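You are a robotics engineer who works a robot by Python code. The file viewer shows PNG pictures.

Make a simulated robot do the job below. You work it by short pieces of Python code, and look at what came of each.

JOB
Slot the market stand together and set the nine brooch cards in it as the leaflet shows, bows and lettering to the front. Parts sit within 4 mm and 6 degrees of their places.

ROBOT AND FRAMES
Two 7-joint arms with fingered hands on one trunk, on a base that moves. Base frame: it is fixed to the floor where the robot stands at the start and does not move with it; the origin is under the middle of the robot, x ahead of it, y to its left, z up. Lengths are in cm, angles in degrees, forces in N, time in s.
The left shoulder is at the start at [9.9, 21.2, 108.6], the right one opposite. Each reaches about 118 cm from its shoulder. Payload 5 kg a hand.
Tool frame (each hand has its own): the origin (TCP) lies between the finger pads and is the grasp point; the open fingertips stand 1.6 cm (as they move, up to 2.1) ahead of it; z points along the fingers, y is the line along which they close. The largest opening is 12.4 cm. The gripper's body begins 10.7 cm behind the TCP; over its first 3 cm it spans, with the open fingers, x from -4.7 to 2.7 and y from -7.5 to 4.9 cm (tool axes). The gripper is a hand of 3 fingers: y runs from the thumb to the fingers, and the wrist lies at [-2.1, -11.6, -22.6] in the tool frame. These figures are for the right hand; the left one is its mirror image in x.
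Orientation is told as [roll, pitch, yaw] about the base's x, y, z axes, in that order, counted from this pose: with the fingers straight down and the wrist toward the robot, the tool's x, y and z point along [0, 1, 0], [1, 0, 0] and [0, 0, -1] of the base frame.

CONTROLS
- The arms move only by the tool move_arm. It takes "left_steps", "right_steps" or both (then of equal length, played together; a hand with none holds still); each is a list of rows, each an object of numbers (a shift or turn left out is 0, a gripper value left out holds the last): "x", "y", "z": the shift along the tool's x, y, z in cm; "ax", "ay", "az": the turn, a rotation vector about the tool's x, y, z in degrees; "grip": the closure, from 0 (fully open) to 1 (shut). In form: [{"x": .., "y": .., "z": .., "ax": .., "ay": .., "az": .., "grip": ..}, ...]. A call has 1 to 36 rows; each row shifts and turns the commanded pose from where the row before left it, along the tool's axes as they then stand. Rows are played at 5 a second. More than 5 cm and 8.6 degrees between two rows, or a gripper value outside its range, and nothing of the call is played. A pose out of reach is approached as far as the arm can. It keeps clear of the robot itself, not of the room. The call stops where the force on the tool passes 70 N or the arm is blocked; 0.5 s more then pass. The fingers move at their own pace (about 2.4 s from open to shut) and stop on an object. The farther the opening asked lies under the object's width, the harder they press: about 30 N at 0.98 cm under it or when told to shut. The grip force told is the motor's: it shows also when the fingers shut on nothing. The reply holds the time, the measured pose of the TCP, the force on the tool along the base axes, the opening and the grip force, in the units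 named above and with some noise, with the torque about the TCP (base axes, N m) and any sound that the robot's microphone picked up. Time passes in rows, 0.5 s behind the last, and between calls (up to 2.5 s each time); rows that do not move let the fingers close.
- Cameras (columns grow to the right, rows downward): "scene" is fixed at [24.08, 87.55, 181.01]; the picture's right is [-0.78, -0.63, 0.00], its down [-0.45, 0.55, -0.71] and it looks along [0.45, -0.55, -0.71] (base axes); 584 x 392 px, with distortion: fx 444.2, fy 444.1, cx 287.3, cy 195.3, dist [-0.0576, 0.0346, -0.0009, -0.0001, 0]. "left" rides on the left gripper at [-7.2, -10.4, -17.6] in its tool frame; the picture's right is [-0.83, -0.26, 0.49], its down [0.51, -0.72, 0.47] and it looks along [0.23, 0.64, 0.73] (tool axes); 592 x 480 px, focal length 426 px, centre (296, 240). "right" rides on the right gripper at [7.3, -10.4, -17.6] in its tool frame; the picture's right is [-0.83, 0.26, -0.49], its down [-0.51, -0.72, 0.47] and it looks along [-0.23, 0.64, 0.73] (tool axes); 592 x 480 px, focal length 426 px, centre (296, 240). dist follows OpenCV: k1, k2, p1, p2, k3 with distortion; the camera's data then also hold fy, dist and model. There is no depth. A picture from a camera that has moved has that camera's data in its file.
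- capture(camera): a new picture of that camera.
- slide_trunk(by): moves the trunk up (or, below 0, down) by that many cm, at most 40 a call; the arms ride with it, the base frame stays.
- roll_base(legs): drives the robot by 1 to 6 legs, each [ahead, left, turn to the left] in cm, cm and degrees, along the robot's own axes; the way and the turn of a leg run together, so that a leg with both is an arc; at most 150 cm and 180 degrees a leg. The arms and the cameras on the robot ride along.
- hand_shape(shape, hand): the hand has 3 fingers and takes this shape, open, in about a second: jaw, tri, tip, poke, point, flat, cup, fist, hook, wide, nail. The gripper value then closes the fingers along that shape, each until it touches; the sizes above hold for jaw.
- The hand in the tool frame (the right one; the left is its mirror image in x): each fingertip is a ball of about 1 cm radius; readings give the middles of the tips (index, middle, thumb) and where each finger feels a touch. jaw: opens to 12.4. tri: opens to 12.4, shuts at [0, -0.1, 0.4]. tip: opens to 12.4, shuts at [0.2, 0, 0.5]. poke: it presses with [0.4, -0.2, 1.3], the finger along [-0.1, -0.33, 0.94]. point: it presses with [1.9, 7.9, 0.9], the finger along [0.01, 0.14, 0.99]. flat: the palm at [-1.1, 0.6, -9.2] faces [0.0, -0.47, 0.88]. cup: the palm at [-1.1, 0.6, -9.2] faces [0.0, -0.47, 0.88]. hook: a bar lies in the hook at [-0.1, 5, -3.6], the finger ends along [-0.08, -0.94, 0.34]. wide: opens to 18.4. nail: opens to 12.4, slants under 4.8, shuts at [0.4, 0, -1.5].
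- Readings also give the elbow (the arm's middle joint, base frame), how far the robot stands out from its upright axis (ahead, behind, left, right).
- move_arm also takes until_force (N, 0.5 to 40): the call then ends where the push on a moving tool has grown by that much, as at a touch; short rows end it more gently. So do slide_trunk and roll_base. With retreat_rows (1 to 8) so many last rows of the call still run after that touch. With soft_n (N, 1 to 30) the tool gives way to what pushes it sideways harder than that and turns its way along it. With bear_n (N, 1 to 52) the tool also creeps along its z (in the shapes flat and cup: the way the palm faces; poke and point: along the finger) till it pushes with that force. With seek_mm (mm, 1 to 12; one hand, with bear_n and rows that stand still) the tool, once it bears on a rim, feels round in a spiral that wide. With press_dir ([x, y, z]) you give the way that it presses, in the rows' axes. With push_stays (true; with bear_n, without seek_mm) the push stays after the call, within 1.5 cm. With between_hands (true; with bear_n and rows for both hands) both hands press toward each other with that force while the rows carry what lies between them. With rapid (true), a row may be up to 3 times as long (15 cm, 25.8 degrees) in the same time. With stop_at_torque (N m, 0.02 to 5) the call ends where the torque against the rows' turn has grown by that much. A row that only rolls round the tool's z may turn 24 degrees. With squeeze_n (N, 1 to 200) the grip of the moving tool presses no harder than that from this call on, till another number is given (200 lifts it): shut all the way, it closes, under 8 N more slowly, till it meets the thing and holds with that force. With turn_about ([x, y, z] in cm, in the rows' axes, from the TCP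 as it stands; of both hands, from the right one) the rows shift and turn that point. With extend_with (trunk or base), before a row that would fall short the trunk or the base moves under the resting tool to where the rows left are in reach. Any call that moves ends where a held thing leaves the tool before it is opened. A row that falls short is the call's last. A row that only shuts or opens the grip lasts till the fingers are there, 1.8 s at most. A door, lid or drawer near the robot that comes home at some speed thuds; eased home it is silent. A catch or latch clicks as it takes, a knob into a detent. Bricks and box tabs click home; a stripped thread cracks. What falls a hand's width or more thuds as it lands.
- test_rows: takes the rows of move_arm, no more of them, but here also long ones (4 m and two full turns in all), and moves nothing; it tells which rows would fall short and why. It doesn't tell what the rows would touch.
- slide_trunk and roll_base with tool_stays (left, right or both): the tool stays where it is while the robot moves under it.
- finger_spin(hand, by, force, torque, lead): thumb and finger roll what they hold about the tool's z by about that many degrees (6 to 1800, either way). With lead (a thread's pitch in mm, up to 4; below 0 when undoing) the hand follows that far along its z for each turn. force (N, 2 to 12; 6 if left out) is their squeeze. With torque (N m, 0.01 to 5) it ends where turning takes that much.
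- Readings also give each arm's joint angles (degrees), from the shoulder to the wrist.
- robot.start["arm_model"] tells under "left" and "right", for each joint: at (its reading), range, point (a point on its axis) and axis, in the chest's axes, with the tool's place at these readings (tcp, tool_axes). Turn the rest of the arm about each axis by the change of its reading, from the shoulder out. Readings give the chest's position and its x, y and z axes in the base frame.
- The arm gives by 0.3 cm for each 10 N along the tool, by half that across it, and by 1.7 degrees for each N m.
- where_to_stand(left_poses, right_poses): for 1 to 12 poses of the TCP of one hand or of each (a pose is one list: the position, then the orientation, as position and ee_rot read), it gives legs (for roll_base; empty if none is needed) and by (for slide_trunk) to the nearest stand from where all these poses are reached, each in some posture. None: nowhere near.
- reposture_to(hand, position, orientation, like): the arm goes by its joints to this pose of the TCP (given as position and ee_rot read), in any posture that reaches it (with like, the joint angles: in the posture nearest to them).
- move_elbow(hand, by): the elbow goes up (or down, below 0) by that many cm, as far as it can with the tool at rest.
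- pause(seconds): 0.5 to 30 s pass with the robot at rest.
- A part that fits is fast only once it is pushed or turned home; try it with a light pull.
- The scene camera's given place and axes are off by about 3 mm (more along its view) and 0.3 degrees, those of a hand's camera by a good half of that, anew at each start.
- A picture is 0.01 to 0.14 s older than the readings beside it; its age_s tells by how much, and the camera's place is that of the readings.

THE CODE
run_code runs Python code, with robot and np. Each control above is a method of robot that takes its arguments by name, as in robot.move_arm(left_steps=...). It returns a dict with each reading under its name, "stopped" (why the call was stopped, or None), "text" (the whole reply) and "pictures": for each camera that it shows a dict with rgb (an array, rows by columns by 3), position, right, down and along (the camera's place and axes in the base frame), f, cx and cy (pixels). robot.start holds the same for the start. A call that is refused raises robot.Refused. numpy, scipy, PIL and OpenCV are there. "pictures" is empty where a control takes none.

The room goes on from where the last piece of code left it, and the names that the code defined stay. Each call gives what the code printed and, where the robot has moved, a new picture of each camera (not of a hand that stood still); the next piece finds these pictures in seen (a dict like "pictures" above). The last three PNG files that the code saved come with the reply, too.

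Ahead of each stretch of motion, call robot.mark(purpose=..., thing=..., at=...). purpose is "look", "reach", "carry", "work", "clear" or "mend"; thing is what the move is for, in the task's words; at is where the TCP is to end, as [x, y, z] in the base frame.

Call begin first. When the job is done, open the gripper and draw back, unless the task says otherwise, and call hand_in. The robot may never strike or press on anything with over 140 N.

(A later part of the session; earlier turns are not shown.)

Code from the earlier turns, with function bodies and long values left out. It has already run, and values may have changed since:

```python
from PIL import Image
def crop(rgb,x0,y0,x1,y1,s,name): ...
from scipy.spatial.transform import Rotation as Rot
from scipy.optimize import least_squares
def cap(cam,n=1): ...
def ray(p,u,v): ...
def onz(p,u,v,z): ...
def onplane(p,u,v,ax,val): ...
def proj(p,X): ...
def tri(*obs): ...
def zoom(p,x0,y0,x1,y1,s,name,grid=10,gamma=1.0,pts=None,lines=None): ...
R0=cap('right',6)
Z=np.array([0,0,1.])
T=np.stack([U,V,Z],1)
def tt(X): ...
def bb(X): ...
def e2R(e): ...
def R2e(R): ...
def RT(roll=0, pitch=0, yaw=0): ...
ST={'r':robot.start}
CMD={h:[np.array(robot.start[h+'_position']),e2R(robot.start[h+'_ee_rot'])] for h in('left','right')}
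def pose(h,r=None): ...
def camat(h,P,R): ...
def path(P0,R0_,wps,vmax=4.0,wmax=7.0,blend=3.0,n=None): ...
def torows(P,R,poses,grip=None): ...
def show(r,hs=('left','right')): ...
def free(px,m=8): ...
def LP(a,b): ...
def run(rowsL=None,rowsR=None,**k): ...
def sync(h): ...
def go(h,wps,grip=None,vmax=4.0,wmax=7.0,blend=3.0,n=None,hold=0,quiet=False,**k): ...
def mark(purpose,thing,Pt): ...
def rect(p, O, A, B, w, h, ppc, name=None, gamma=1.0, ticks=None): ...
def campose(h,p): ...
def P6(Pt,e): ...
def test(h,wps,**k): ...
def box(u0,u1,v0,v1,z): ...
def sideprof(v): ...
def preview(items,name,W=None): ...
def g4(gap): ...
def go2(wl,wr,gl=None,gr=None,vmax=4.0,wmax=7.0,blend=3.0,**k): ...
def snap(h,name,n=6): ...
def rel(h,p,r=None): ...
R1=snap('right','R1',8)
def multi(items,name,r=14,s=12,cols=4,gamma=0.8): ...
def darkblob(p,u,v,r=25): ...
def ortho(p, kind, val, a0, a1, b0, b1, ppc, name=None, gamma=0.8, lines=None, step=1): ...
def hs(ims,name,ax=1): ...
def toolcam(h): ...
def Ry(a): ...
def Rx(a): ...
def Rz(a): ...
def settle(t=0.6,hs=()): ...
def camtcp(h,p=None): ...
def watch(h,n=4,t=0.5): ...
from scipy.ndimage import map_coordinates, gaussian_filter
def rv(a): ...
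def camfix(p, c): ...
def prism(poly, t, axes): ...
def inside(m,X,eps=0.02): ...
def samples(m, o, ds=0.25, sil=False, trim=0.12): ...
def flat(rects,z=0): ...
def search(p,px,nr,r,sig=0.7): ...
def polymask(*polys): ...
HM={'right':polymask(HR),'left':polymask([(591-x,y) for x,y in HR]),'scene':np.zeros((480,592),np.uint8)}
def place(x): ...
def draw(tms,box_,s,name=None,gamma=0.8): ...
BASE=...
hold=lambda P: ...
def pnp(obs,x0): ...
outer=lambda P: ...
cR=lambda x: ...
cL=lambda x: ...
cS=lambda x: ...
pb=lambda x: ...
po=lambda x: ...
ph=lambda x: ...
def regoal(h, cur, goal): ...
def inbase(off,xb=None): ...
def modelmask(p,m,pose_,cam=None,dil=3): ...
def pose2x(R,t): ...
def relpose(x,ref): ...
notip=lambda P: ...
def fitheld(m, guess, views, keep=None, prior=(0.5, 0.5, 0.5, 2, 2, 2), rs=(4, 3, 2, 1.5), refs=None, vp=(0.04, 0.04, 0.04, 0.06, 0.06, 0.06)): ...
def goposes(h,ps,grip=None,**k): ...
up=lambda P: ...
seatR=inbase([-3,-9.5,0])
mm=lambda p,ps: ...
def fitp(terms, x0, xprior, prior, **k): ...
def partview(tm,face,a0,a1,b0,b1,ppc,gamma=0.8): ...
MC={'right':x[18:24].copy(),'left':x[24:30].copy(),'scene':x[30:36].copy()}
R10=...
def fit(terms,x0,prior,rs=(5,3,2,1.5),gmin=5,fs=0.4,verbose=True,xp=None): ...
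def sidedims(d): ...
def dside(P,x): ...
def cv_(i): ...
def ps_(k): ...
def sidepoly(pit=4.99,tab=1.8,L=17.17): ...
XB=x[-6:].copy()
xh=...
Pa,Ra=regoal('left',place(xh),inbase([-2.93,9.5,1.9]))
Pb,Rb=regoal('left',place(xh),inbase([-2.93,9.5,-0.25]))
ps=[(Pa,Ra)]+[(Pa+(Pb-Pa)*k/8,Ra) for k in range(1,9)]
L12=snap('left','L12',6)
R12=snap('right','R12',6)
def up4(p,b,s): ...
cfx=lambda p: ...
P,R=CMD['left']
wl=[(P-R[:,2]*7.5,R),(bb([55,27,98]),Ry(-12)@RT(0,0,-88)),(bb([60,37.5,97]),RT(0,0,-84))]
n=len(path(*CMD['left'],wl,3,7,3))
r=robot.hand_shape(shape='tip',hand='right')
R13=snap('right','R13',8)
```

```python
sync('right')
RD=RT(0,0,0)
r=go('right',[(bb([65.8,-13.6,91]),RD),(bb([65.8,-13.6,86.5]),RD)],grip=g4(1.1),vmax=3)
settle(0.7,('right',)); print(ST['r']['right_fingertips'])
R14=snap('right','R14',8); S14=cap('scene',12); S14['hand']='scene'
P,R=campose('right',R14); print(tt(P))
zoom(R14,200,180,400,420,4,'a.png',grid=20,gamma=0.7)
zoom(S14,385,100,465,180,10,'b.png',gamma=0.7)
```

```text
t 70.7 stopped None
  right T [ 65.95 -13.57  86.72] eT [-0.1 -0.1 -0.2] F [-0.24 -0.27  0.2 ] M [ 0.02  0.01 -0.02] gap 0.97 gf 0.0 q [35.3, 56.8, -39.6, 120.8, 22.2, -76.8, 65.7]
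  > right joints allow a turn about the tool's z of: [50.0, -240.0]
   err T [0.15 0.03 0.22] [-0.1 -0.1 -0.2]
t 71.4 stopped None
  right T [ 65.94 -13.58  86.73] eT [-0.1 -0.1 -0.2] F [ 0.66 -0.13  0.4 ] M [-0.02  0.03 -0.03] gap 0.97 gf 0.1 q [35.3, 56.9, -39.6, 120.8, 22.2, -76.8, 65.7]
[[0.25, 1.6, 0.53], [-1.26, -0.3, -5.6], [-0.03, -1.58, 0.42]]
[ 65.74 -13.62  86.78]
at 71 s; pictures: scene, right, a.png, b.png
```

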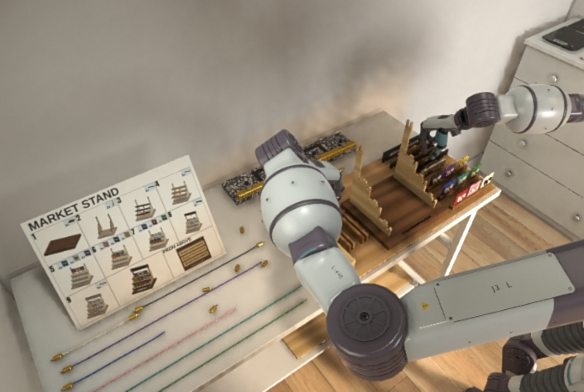

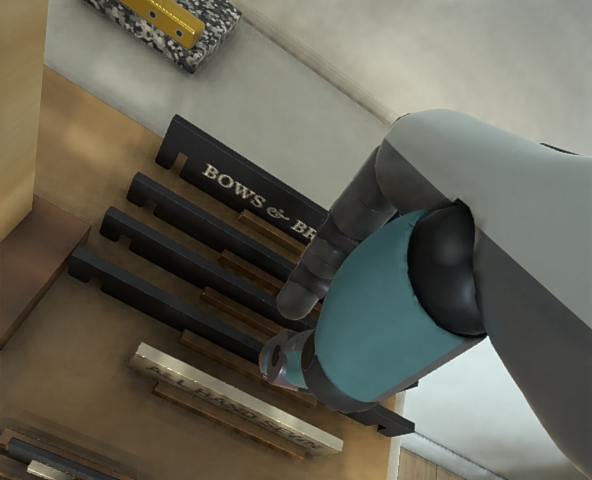

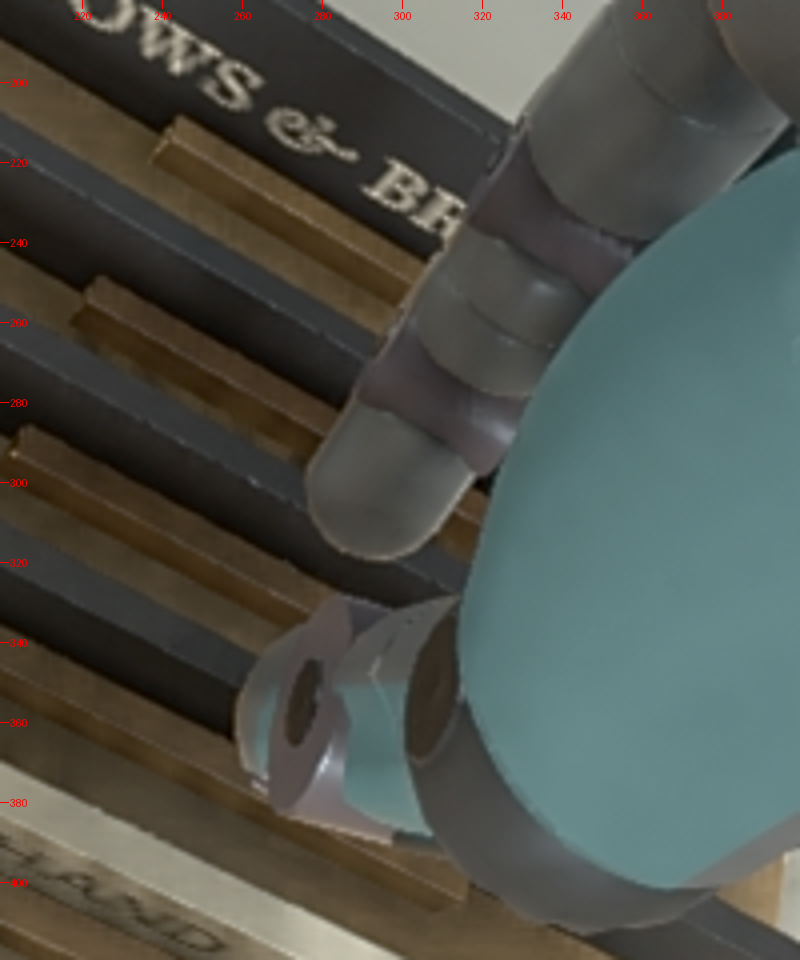

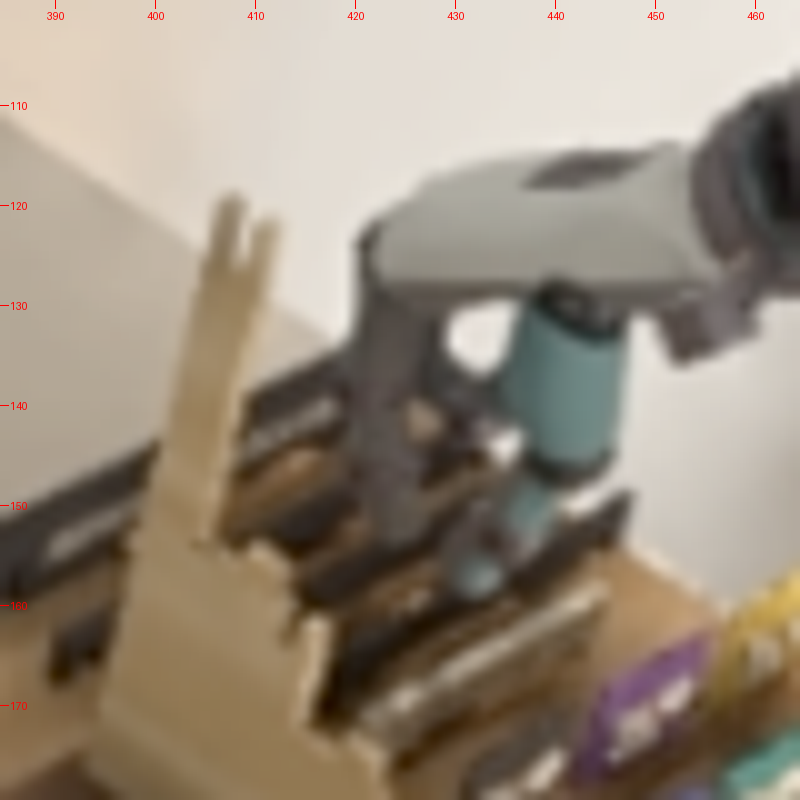

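```python
def railpoly(L=21.8,H=2.4,nd=1.2,nw=.68):
    a=L/2; return [(a,0),(-a,0),(-a,-H),(-9.5-nw/2,-H),(-9.5-nw/2,-H+nd),(-9.5+nw/2,-H+nd),(-9.5+nw/2,-H),(9.5-nw/2,-H),(9.5-nw/2,-H+nd),(9.5+nw/2,-H+nd),(9.5+nw/2,-H),(a,-H)]
RAIL=prism(railpoly(),0.58,(1,2,0)); HEAD=prism(railpoly(H=4.4,nd=2.2),0.58,(1,2,0)); PLQ=prism([(6,0),(-6,0),(-6,-2.5),(6,-2.5)],0.58,(1,2,0))
HRo=[(640,160),(440,103),(390,112),(362,155),(335,178),(303,222),(310,245),(345,250),(315,300),(300,355),(270,400),(240,430),(215,480),(330,480),(385,440),(490,345),(560,480),(640,480)]
R13['hm']=polymask(HRo); R0['hm']=polymask(HRo,[(290,210),(340,160),(380,200),(340,262),(300,240)])
views=[R14,R13,R0,R1]
nohold=lambda H:(lambda P:~((np.abs(P[:,1])<6)&(P[:,2]<-H+1.3)))
objs=[(RAIL,65.8,83.2,2.4),(RAIL,68.8,83.2,2.4),(RAIL,71.8,83.2,2.4),(HEAD,75.6,85.2,4.4),(PLQ,62.85,83.3,2.5)]
no=len(objs); terms=[]
def cv_(i): return lambda x:MC[views[i]['hand']]+x[6*no+6*i:6*no+6*i+6]
for i,p in enumerate(views):
    for k,(m,u,z,H) in enumerate(objs): terms.append(dict(p=p,m=m,pose=ps_(6*k),cam=cv_(i),keep=nohold(H)))
terms.append(dict(p=R13,m=BASE,pose=lambda x:place(XB),cam=cv_(1),mask=mm(R13,seatR)|mm(R13,inbase([-3,9.5,0]))))
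x0=np.r_[np.concatenate([[u,-13.6,z,0,0,0] for m,u,z,H in objs]),[0]*6*len(views)]
x,sd=fit(terms,x0,[1,1,1,.1,3,1]*no+[.05,.05,.05,.06,.06,.06]*len(views),rs=(4,3,2,1.5))
print(x.reshape(-1,6)); XP=x[:6*no].reshape(-1,6).copy()
draw(terms[:5],(50,100,430,470),4,'a.png',gamma=0.6)
```

```text
n [147, 110, 106, 134, 119, 127, 117, 104, 83, 97, 128, 156, 195, 278, 43, 97, 103, 93, 54, 27, 261] med|e| [0.18, 0.13, 0.13, 0.26, 0.15, 0.17, 0.15, 0.14, 0.14, 0.17, 0.23, 0.11, 0.16, 0.12, 0.49, 0.25, 0.2, 0.21, 0.21, 0.28, 0.22]
[[ 65.72 -13.59  83.37   0.02  -1.1    0.07]
 [ 68.67 -13.59  83.42   0.01  -1.64   0.08]
 [ 71.66 -13.58  83.4    0.    -1.87   0.09]
 [ 75.43 -13.58  85.37   0.03  -1.25   0.11]
 [ 62.69 -13.63  83.73   0.01  -1.97   0.09]
 [  0.1   -0.02   0.02  -0.02   0.06  -0.02]
 [ -0.04  -0.01   0.05   0.01  -0.04  -0.03]
 [ -0.06   0.05   0.01  -0.04  -0.02   0.  ]
 [  0.04   0.08   0.02  -0.07   0.04  -0.01]]
at 71 s; pictures: a.png
```

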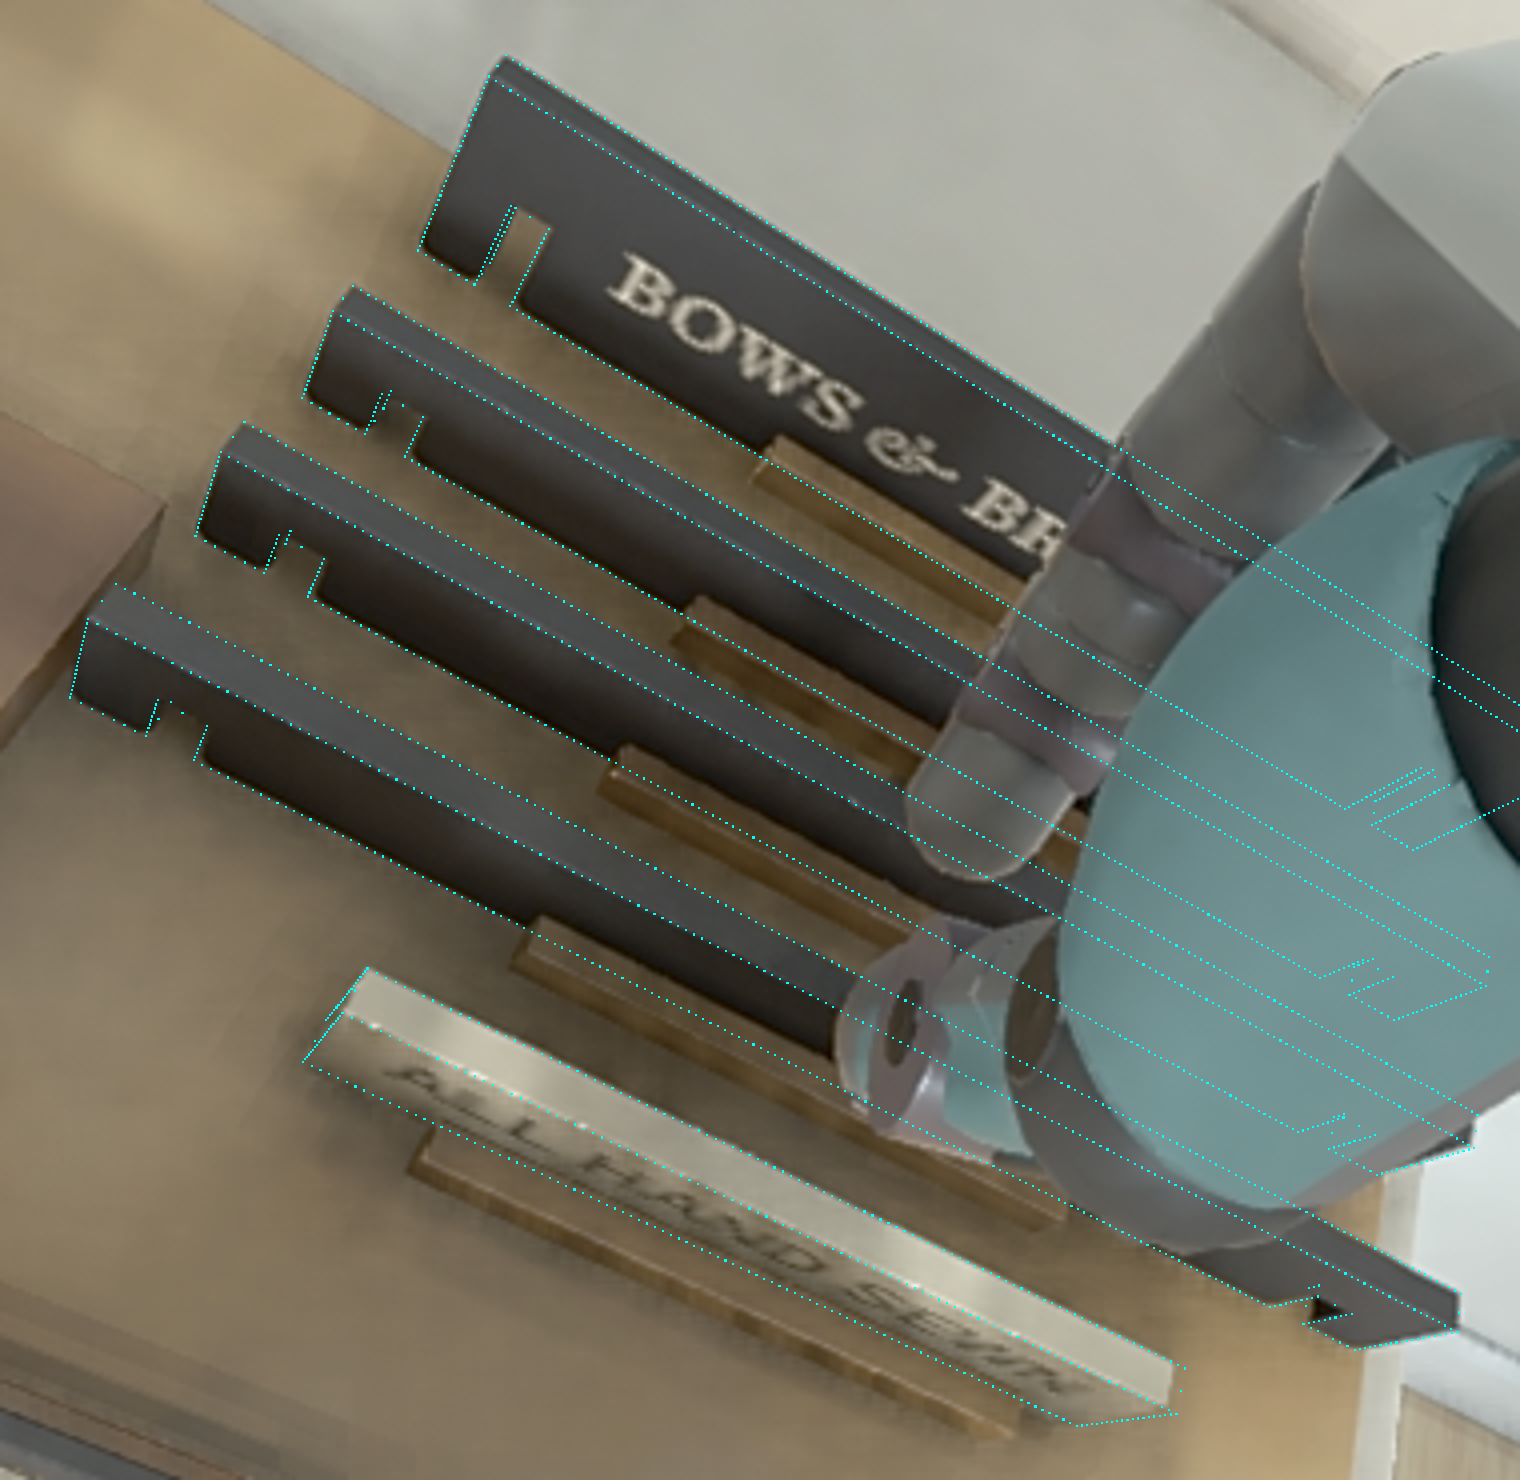

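```python
c=camfix(toolcam('right')|{'rgb':None},MC['right'])
print(proj(c,[[0.25,1.6,0.53],[-0.03,-1.58,0.42]]), proj(toolcam('right'),[[0.25,1.6,0.53]]))
# circle fit of the index tip outline
ang=np.radians(np.linspace(60,200,15)); cen=np.array([294.5,301.]); nr=np.stack([np.cos(ang),np.sin(ang)],1)
s,g=search(R14,cen+18.3*nr,nr,3); pts=cen+(18.3+s)[:,None]*nr
sol=least_squares(lambda q:np.linalg.norm(pts-q[:2],axis=1)-q[2],[*cen,18],loss='soft_l1',f_scale=.3); print(sol.x, 'radius cm',sol.x[2]*((np.array([0.25,1.6,0.53])-c['position'])@c['along'])/426.2)
c14=terms[0]['fin'][2]
for n,(u,v) in(('strip top L front',(178.5,335)),('strip top L rear',(185,329)),('strip bot',(178,342))):
    print(n,tt(onplane(c14,u,v,2,81.6)),tt(onplane(c14,u,v,2,81.0)))
hs([ortho(c14,'z',81.6,-12,-6,60,72,70,gamma=0.6,step=.5),ortho(terms[5]['fin'][2],'z',81.6,-12,-6,60,72,70,gamma=0.6,step=.5),ortho(terms[15]['fin'][2],'z',81.6,-12,-6,60,72,70,gamma=0.6,step=.5)],'a.png')
```

```text
[[295.68 303.22]
 [284.16 359.47]] [[295.63 304.88]]
[293.95 301.52  18.26] radius cm 0.9603177531764183
strip top L front [64.97 -9.31 81.6 ] [65.22 -9.38 81.  ]
strip top L rear [65.44 -9.48 81.6 ] [65.71 -9.56 81.  ]
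strip bot [64.61 -9.46 81.6 ] [64.85 -9.53 81.  ]
at 71 s; pictures: a.png
```

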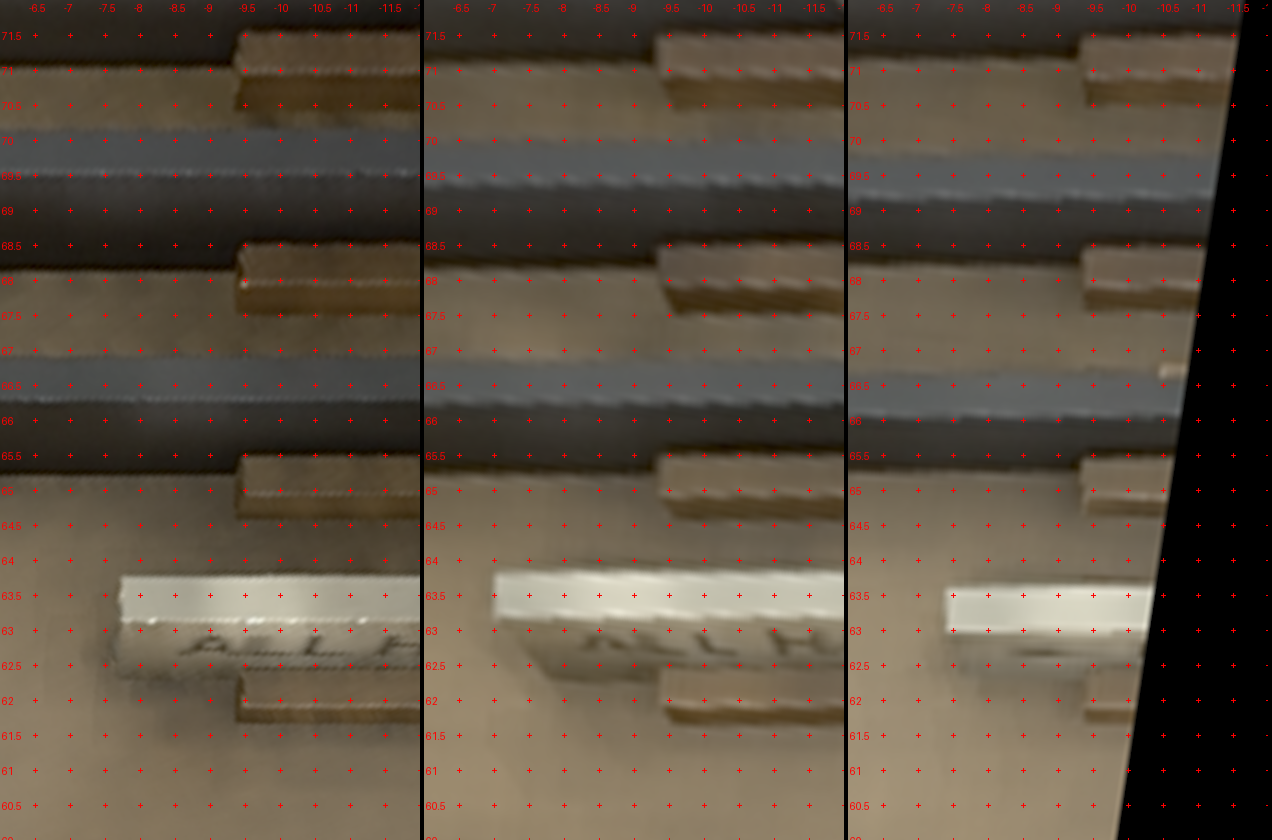

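```python
def truetcp(p,vc=None):
    # hand pose from the camera's data (and a fitted correction of that view)
    h=p['hand']; P,R=campose(h,p)
    if vc is not None:
        c0=camfix(p,MC[h]); c1=camfix(p,MC[h]+vc); M=lambda c:np.stack([c[k] for k in('right','down','along')],1)
        dR=M(c1)@np.linalg.inv(M(c0)); P=c1['position']+dR@(P-c0['position']); R=Rot.from_matrix(dR@R).as_matrix()
    return P,R
Pt,Rt=truetcp(R14,x[6*no:6*no+6]); print(tt(Pt))
sync('right'); off=CMD['right'][0]-Pt; print(tt(off))
G=bb([68.76,-13.75,83.3])+off
r=go('right',[(G+Z*1.9,RD)],grip=g4(0.85),vmax=1.5)
settle(0.4); p=cap('right',1); p['hand']='right'; print(tt(truetcp(p)[0]),ST['r']['right_fingertips'])
```

```text
[ 65.8  -13.72  86.84]
[ 0.14  0.14 -0.11]
t 72.7 stopped None
  right T [ 69.   -13.71  85.44] eT [ 0.3 -0.2 -0.2] F [ 0.68 -0.95  0.3 ] M [ 0.01  0.01 -0.03] gap 0.84 gf 0.1 q [36.7, 54.8, -39.8, 115.6, 22.5, -74.1, 63.2]
  > right joints allow a turn about the tool's z of: [100.0, -230.0]
   err T [ 0.1  -0.1   0.35] [ 0.3 -0.2 -0.2]
Traceback (most recent call last):
  File "code47", line 13, in <module>
    settle(0.4); p=cap('right',1); p['hand']='right'; print(tt(truetcp(p)[0]),ST['r']['right_fingertips'])
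    ~~~~~~^^^^^
  File "code19", line 11, in settle
    r=robot.pause(seconds=t); ST['r']=r
Refused: 0.4 is not a number from 0.5 to 30
at 73 s; pictures: scene, right
```

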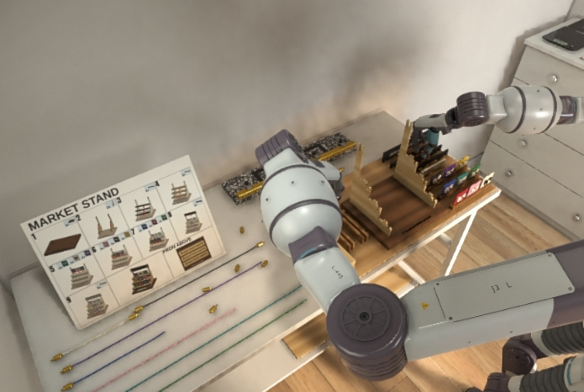

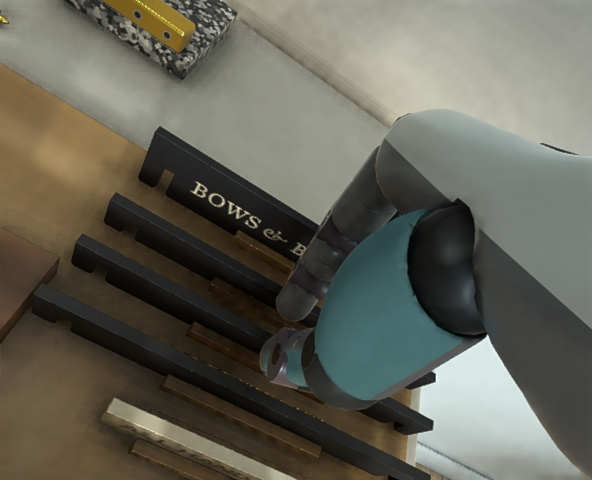

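```python
settle(0.5)
def locate(p,refs,mask=None,rs=(4,2.5,1.5),verbose=True):
    terms=[dict(p=p,m=m,pose=lambda x,ps=ps:ps,cam=lambda x:MC[p['hand']]+x,keep=k,mask=mask) for m,ps,k in refs]
    x,sd=fit(terms,[0]*6,[.1,.1,.1,.1,.1,.1],rs=rs,verbose=verbose); p['vc']=x; P,R=truetcp(p,x)
    print('vc',x,'true',tt(P),R2e(T.T@R),'reading',tt(p['tcp'][0])); return P,R
STOCK={n:(objs[k][0],place(XP[k]),nohold(objs[k][3])) for k,n in enumerate(('r1','r2','r3','head','plq'))}
R15=snap('right','R15',6); Pt,Rt=locate(R15,list(STOCK.values())); print(tt(truetcp(R15)[0]),ST['r']['right_fingertips'])
```

```text
n [16, 39, 49, 67, 33] med|e| [0.79, 0.96, 1.41, 0.18, 0.14]
vc [ 0.11 -0.09 -0.22  0.04  0.03  0.03] true [ 69.15 -13.6   85.73] [ 0.47 -0.37 -0.26] reading [ 69.   -13.69  85.46]
[ 69.18 -13.6   85.46] [[0.26, 1.49, 0.45], [-1.26, -0.3, -5.6], [-0.03, -1.58, 0.42]]
at 73 s; pictures: scene
```

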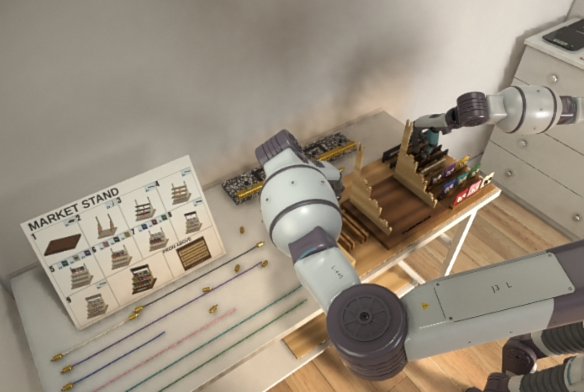

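```python
def overlay(p,refs,box_,s,vc=None,gamma=0.6):
    c=camfix(p,MC[p['hand']]+(vc if vc is not None else 0))
    return draw([dict(p=p,m=m,fin=(*ps,c)) for m,ps,k in refs],box_,s,gamma=gamma)
R15b=cap('right',4); R15b['hand']='right'
print(R15['position'],R15b['position'],seen['right']['position'] if 'right' in seen else None)
Image.fromarray(overlay(R15,list(STOCK.values()),(20,110,450,480),3.5)).save('a.png')
```

```text
[ 54.82 -22.   103.06] [ 54.82 -22.   103.06] [ 54.82 -22.   103.06]
at 73 s; pictures: a.png
```

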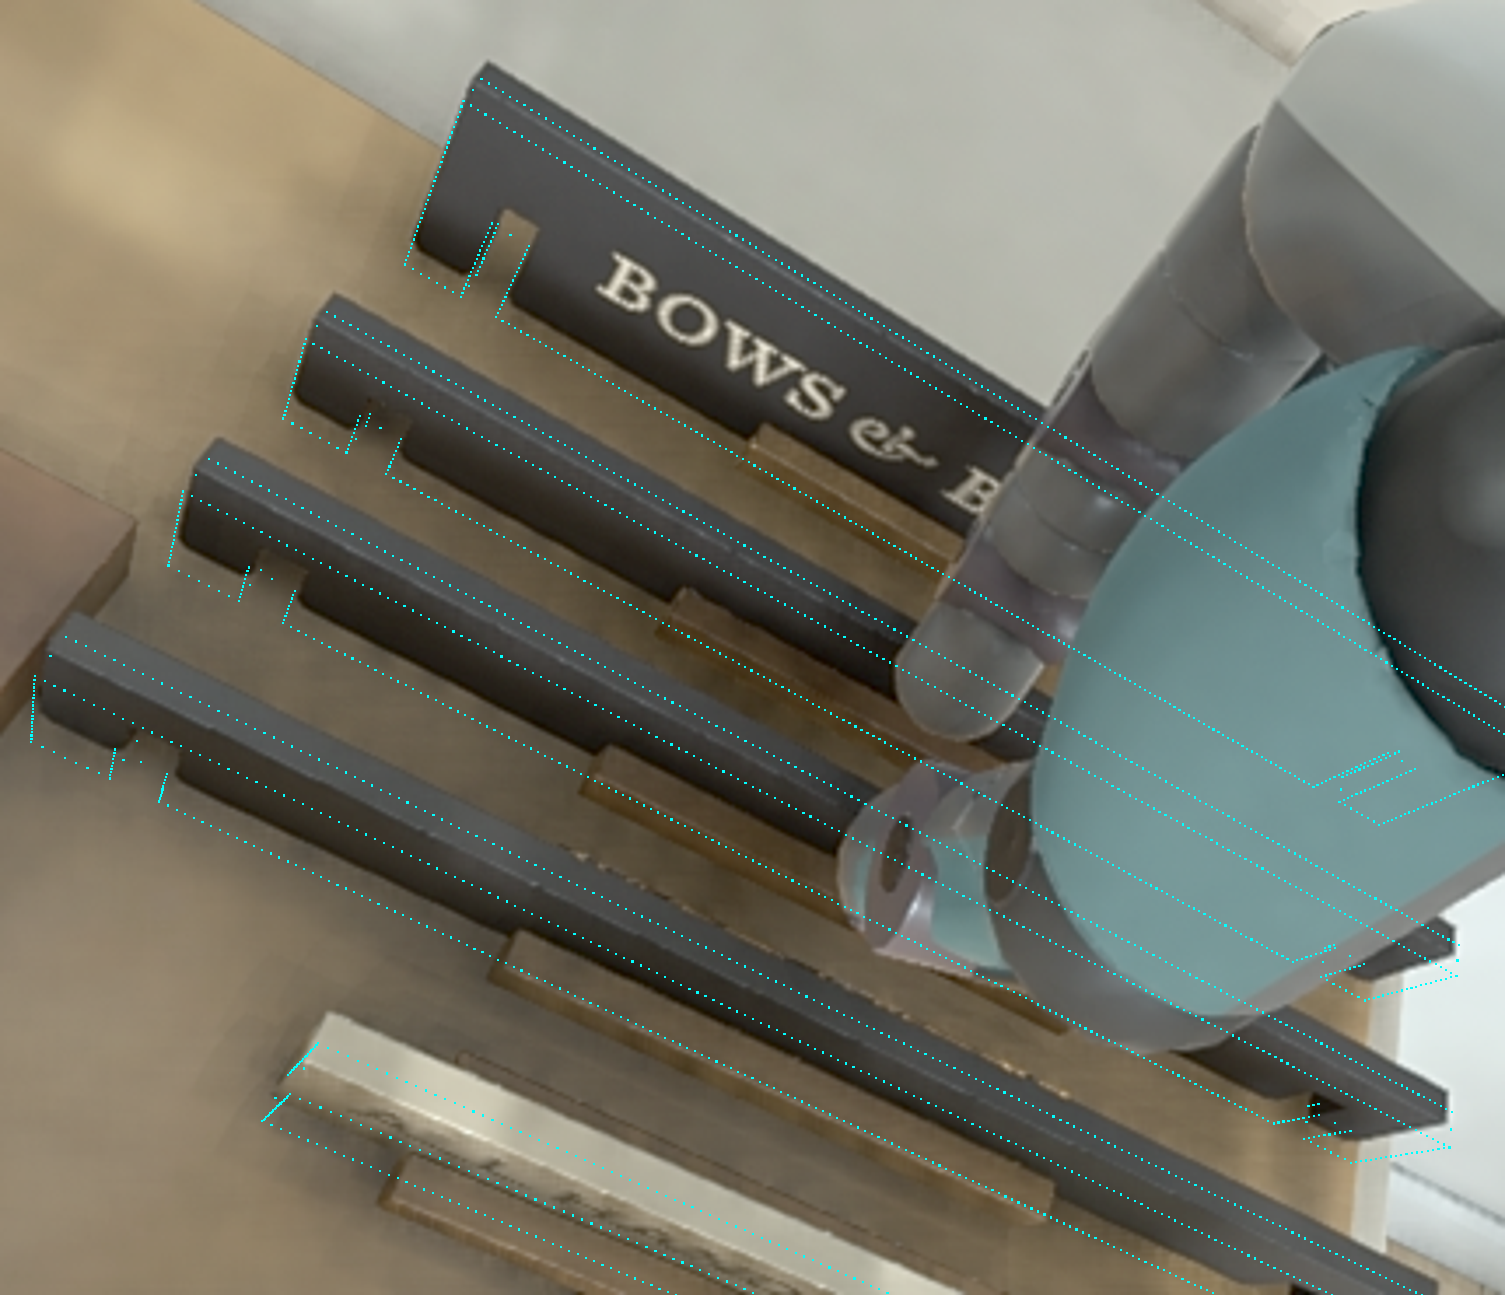

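```python
def gradimg(p):
    if 'gx' not in p:
        g=gaussian_filter(np.sqrt(np.clip(p['rgbf'],0,255)+8)*16,(1,1,0)); p['gy'],p['gx']=np.gradient(g,axis=(0,1))
    return p['gx'],p['gy']
def edgepts(c,m,ps,keep=None,ds=0.25,sil=False):
    R,t=ps; P,D=samples(m,R.T@(tt(c['position'])-t),ds=ds,sil=sil)
    if keep: k=keep(P); P,D=P[k],D[k]
    return P@R.T+t,D@R.T
def score(p,c,X,D,mask=None,cap_=8):
    px=proj(c,bb(X)); d=proj(c,bb(X+.05*D))-px; d/=np.linalg.norm(d,axis=1)[:,None]+1e-9; gx,gy=gradimg(p); H,Wd=gx.shape[:2]
    ok=(px[:,0]>2)&(px[:,0]<Wd-3)&(px[:,1]>2)&(px[:,1]<H-3); q=np.clip(px+.5,0,[Wd-1,H-1]).astype(int)
    ok&=p.get('hm',HM[p['hand']])[q[:,1],q[:,0]]==0
    if mask is not None: ok&=mask[q[:,1],q[:,0]]==0
    g=np.linalg.norm(gx[q[:,1],q[:,0]]*d[:,1:2]-gy[q[:,1],q[:,0]]*d[:,0:1],axis=1)
    return np.tanh(g[ok]/cap_).mean() if ok.sum()>5 else 0
def locate(p,refs,mask=None,rs=(2.5,1.5,1.5),verbose=True,rng_=0.6):
    p['sq']=True; p.pop('g0.7',None); c0=camfix(p,MC[p['hand']]); E=[edgepts(c0,m,ps,k) for m,ps,k in refs]; X=np.vstack([e[0] for e in E]); D=np.vstack([e[1] for e in E])
    best=max(((score(p,camfix(p,MC[p['hand']]+np.array([a,b,c,0,0,0])),X,D,mask),a,b,c) for a in np.arange(-rng_,rng_+.01,.1) for b in np.arange(-rng_,rng_+.01,.1) for c in(-.3,0,.3)))
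    terms=[dict(p=p,m=m,pose=lambda x,ps=ps:ps,cam=lambda x:MC[p['hand']]+x,keep=k,mask=mask) for m,ps,k in refs]
    x,sd=fit(terms,[*best[1:],0,0,0],[.2,.2,.2,.15,.15,.15],rs=rs,verbose=verbose,xp=[0]*6); p['vc']=x; P,R=truetcp(p,x)
    print('score',round(best[0],2),'vc',x,'true',tt(P),R2e(T.T@R),'reading',tt(p['tcp'][0])); return P,R
Pt,Rt=locate(R15,list(STOCK.values()))
Image.fromarray(overlay(R15,list(STOCK.values()),(20,110,450,480),3,R15['vc'])).save('a.png')
locate(R14,list(STOCK.values()))
```

```text
n [207, 164, 109, 126, 78] med|e| [0.32, 0.19, 0.17, 0.22, 0.33]
score 0.82 vc [-0.08  0.23 -0.17 -0.13  0.09 -0.15] true [ 68.86 -13.67  85.44] [ 0.27 -0.22 -0.24] reading [ 69.   -13.69  85.46]
n [162, 115, 108, 136, 119] med|e| [0.2, 0.16, 0.13, 0.26, 0.2]
score 0.83 vc [ 0.13 -0.07 -0.01 -0.11  0.01 -0.06] true [ 65.79 -13.72  86.88] [-0.08  0.02 -0.25] reading [ 65.94 -13.58  86.73]
at 73 s; pictures: a.png
```

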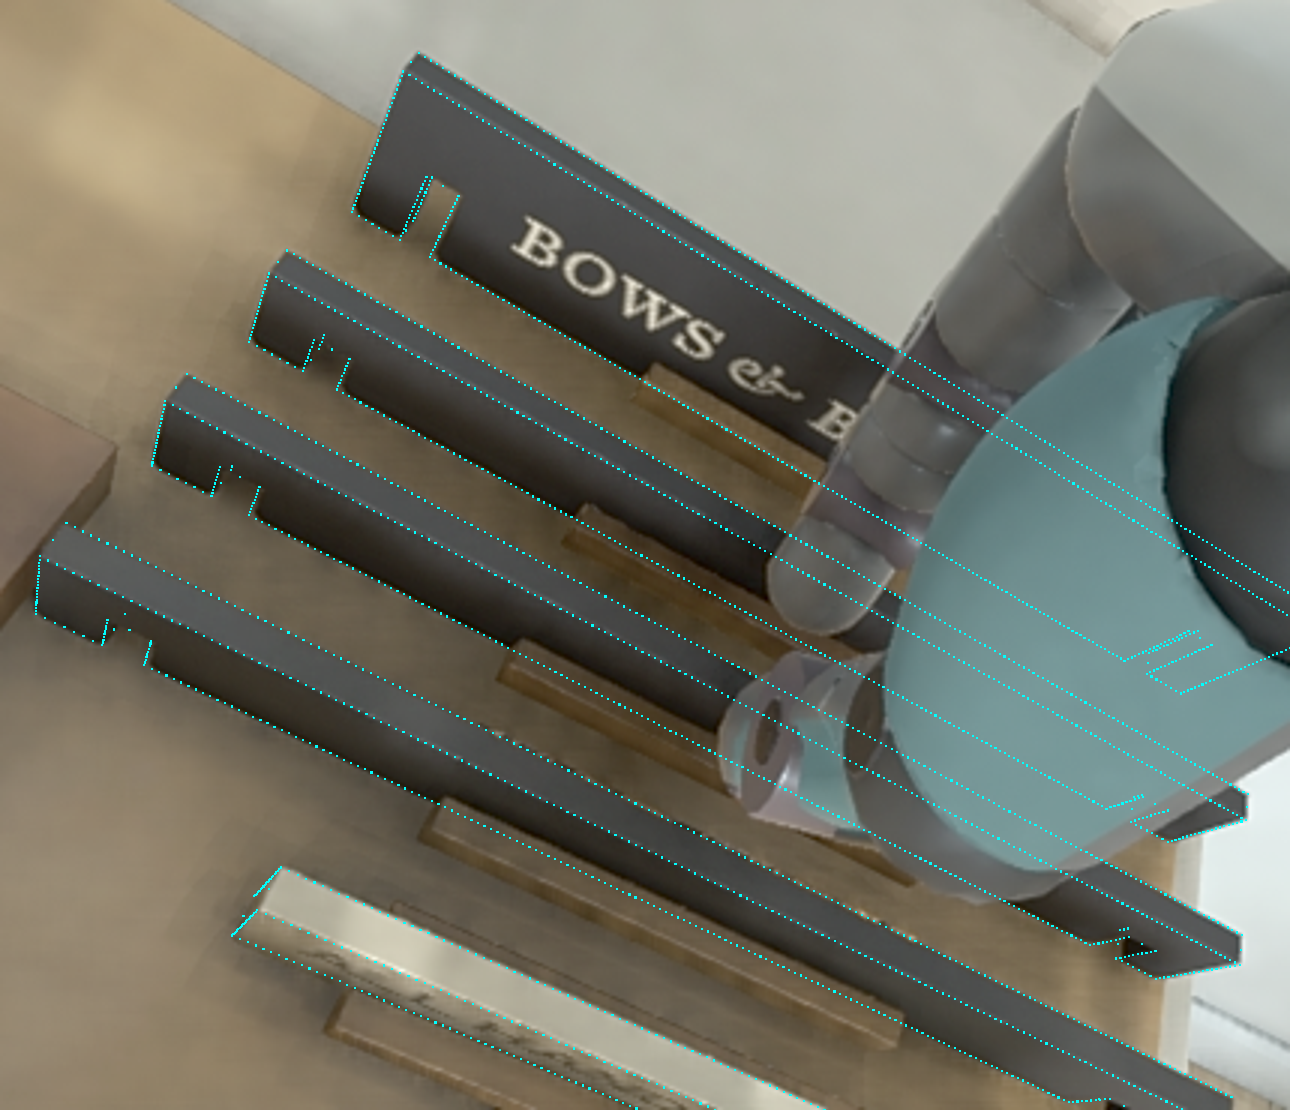

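```python
sync('right'); off=CMD['right'][0]-Pt
G=bb([68.76,-13.75,83.25])+off; print(tt(G))
r=go('right',[(G,RD)],vmax=0.6,until_force=4)
settle(0.5,('right',)); print(ST['r']['right_fingertips'])
```

```text
[ 68.9  -13.77  83.27]
t 74.8 stopped None
  right T [ 68.9  -13.62  83.14] eT [-0.1  0.   0.3] F [0.06 0.54 2.  ] M [-0.    0.04 -0.02] gap 0.83 gf 0.0 q [35.7, 54.0, -40.4, 114.1, 21.0, -72.4, 62.9]
  > right_touch: [[0.47, 2.64, 0.11], -, [0.38, -1.93, 1.31]]
  > right joints allow a turn about the tool's z of: [60.0, -230.0]
   err T [-0.    0.14 -0.13] [-0.1 -0.   0.3]
t 75.4 stopped None
  right T [ 68.9  -13.62  83.13] eT [-0.1  0.   0.3] F [-0.07 -0.12  1.9 ] M [-0.01 -0.01  0.  ] gap 0.88 gf 0.1 q [35.7, 54.0, -40.4, 114.1, 21.0, -72.4, 62.9]
  > right_touch: [[0.5, 2.51, 0.39], -, [0.41, -1.88, 1.26]]
[[0.38, 1.47, 0.46], [-1.26, -0.3, -5.6], [-0.1, -1.49, 0.47]]
at 75 s; pictures: scene, right
```

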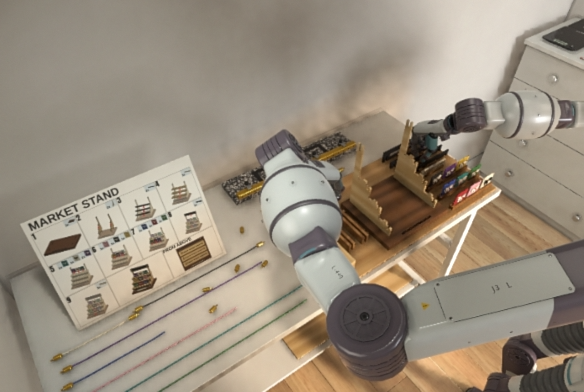

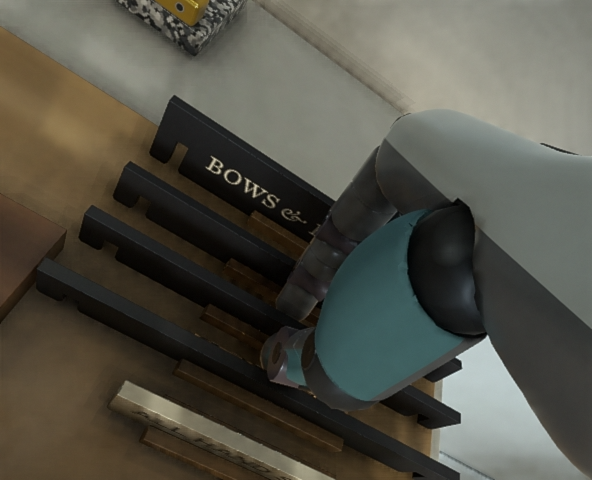

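```python
r=robot.move_arm(right_steps=[{'grip':1.0}],squeeze_n=12); show(r,('right',)); print(r['right_fingertips'])
watch('right',1)
sync('right'); P0,R0_=CMD['right']
mark('carry','first rail',[50.7,10.05,85.7])
r=go('right',[(P0+Z*3.5,RD)],vmax=1.2,until_force=8)
settle(0.5,('right',)); print(ST['r']['right_fingertips'])
R16=snap('right','R16',6)
```

```text
t 78.8 stopped None
  right T [ 68.87 -13.62  83.17] eT [-0.1  0.   0.3] F [-0.73 -0.72  1.1 ] M [-0.02  0.   -0.01] gap 0.16 gf 12.0 q [35.7, 54.0, -40.4, 114.1, 21.1, -72.4, 62.9]
  > right_touch: [[0.31, 0.44, 0.74], -, [-0.04, -0.43, 0.77]]
  > right joints allow a turn about the tool's z of: [60.0, -230.0]
[[0.24, 1.22, 0.54], [-1.33, -0.43, -5.68], [0.04, -1.14, 0.42]]
79.3 [[0.35, 0.98, 0.45], [-1.33, -0.39, -6.45], [-0.03, -1.1, 0.28]] 0.29 11.9 [[0.29, 0.41, 0.56], None, [0.0, -0.19, 0.39]]
t 81.2 stopped None
  right T [ 68.72 -13.72  86.48] eT [ 0.2  0.3 -0.2] F [ 0.07  0.12 -0.7 ] M [ 0.02 -0.02  0.02] gap 0.25 gf 11.9 q [37.7, 55.5, -39.7, 116.8, 24.0, -75.5, 63.2]
  > right_touch: [[0.2, 0.37, 0.36], -, [0.13, -0.3, 0.42]]
  > right joints allow a turn about the tool's z of: [50.0, -230.0]
   err T [-0.2  -0.1  -0.18] [ 0.2  0.3 -0.2]
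t 81.7 stopped None
  right T [ 68.73 -13.71  86.45] eT [ 0.2  0.3 -0.2] F [ 0.38 -0.62 -0.5 ] M [ 0.   -0.01  0.  ] gap 0.25 gf 11.3 q [37.7, 55.5, -39.7, 116.8, 24.0, -75.5, 63.1]
  > right_touch: [[0.27, 0.27, 0.39], -, [0.08, -0.3, 0.39]]
[[0.35, 0.98, 0.45], [-1.35, -0.31, -7.22], [-0.03, -1.1, 0.28]]
at 82 s; pictures: scene, right
```

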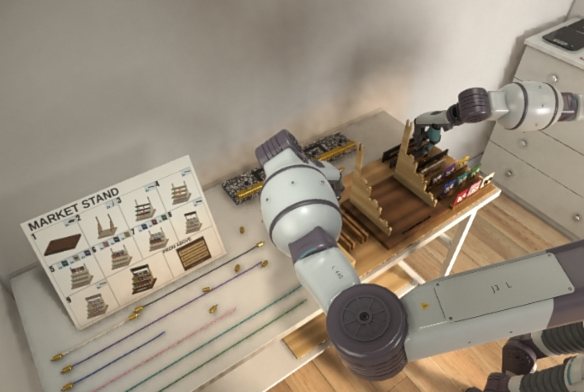

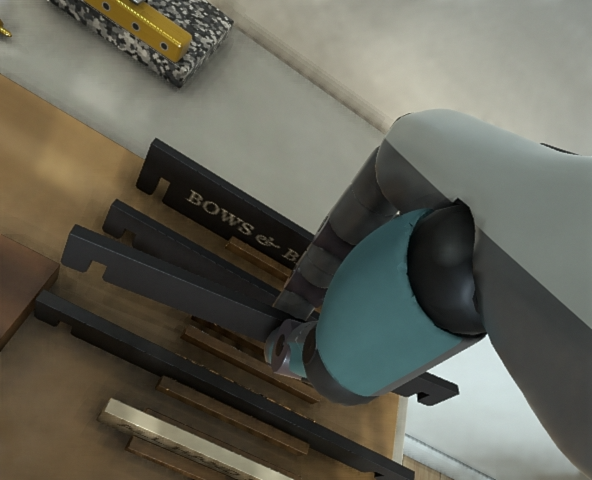

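```python
def fromread(p):
    # camera placed by the TCP reading instead of its own data
    q=dict(p); q.update(camat(p['hand'],*p['tcp'])); return q
def coarse(m,ps,pivot,views,rot=(6,10,12),sh=(.3,.3,.3),N=2500,keep=None,seed=0):
    rng=np.random.default_rng(seed); R0_,t0=ps; cs=[camfix(v['p'],MC[v['p']['hand']]+v['p'].get('vc',0)) for v in views]
    E=[]
    for c,v in zip(cs,views):
        P,D=samples(m,R0_.T@(tt(c['position'])-t0),ds=0.3,sil=v.get('sil',False))
        kp=v.get('keep',keep)
        if kp: k=kp(P); P,D=P[k],D[k]
        E.append((P,D))
    def mk(a): 
        dR=rv(a[3:]); return dR@R0_, pivot+dR@(t0-pivot)+a[:3]
    def sc(a):
        R,t=mk(a); return np.mean([score(v['p'],c,P@R.T+t,D@R.T,v.get('mask')) for v,c,(P,D) in zip(views,cs,E)])
    sg=np.r_[sh,rot]; A=rng.uniform(-1,1,(N,6))*sg; A[0]=0; S=np.array([sc(a) for a in A])
    for f in(.2,.08,.03):
        top=A[np.argsort(-S)[:12]]; B=np.repeat(top,50,0)+rng.normal(size=(600,6))*sg*f; A=np.vstack([top,B]); S=np.array([sc(a) for a in A])
    i=S.argmax(); print('coarse',round(S[i],2),A[i]); return mk(A[i])
def fitpart(m,ps,views,keep=None,prior=(.3,.3,.3,2,3,2),rs=(2.5,1.5,1.5),pin=None):
    terms=[]
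    for v in views:
        v['p']['sq']=True; v['p'].pop('g0.7',None)
        terms.append(dict(p=v['p'],m=m,pose=lambda x:place(x[:6]),cam=lambda x,p=v['p']:MC[p['hand']]+p.get('vc',0),mask=v.get('mask'),keep=v.get('keep',keep),sil=v.get('sil',False)))
    x,sd=fit(terms,pose2x(*ps),prior,rs=rs); print('part',x,'sd',sd); return x,terms
R16f=fromread(R16); R16f['vc']=np.zeros(6)
Ptcp=tt(R16['tcp'][0])
ps=coarse(RAIL,(np.eye(3),Ptcp+[0,0.05,0.2]),Ptcp+[0,0,-.4],[dict(p=R16f)],rot=(3,10,14),sh=(.15,.3,.2))
xh,tms=fitpart(RAIL,ps,[dict(p=R16f)],prior=(.1,.3,.1,2,3,2))
print('rel tcp',xh[:3]-Ptcp)
draw(tms,(20,180,480,440),3.5,'a.png',gamma=0.6)
```

```text
coarse 0.8 [ 0.18  0.07 -0.05  0.31  7.68  7.14]
n [143] med|e| [0.18]
part [ 69.   -13.54  86.6    0.21   8.09   7.15] sd [0.04 0.03 0.07 0.47 0.36 0.27]
rel tcp [0.27 0.17 0.15]
at 82 s; pictures: a.png
```

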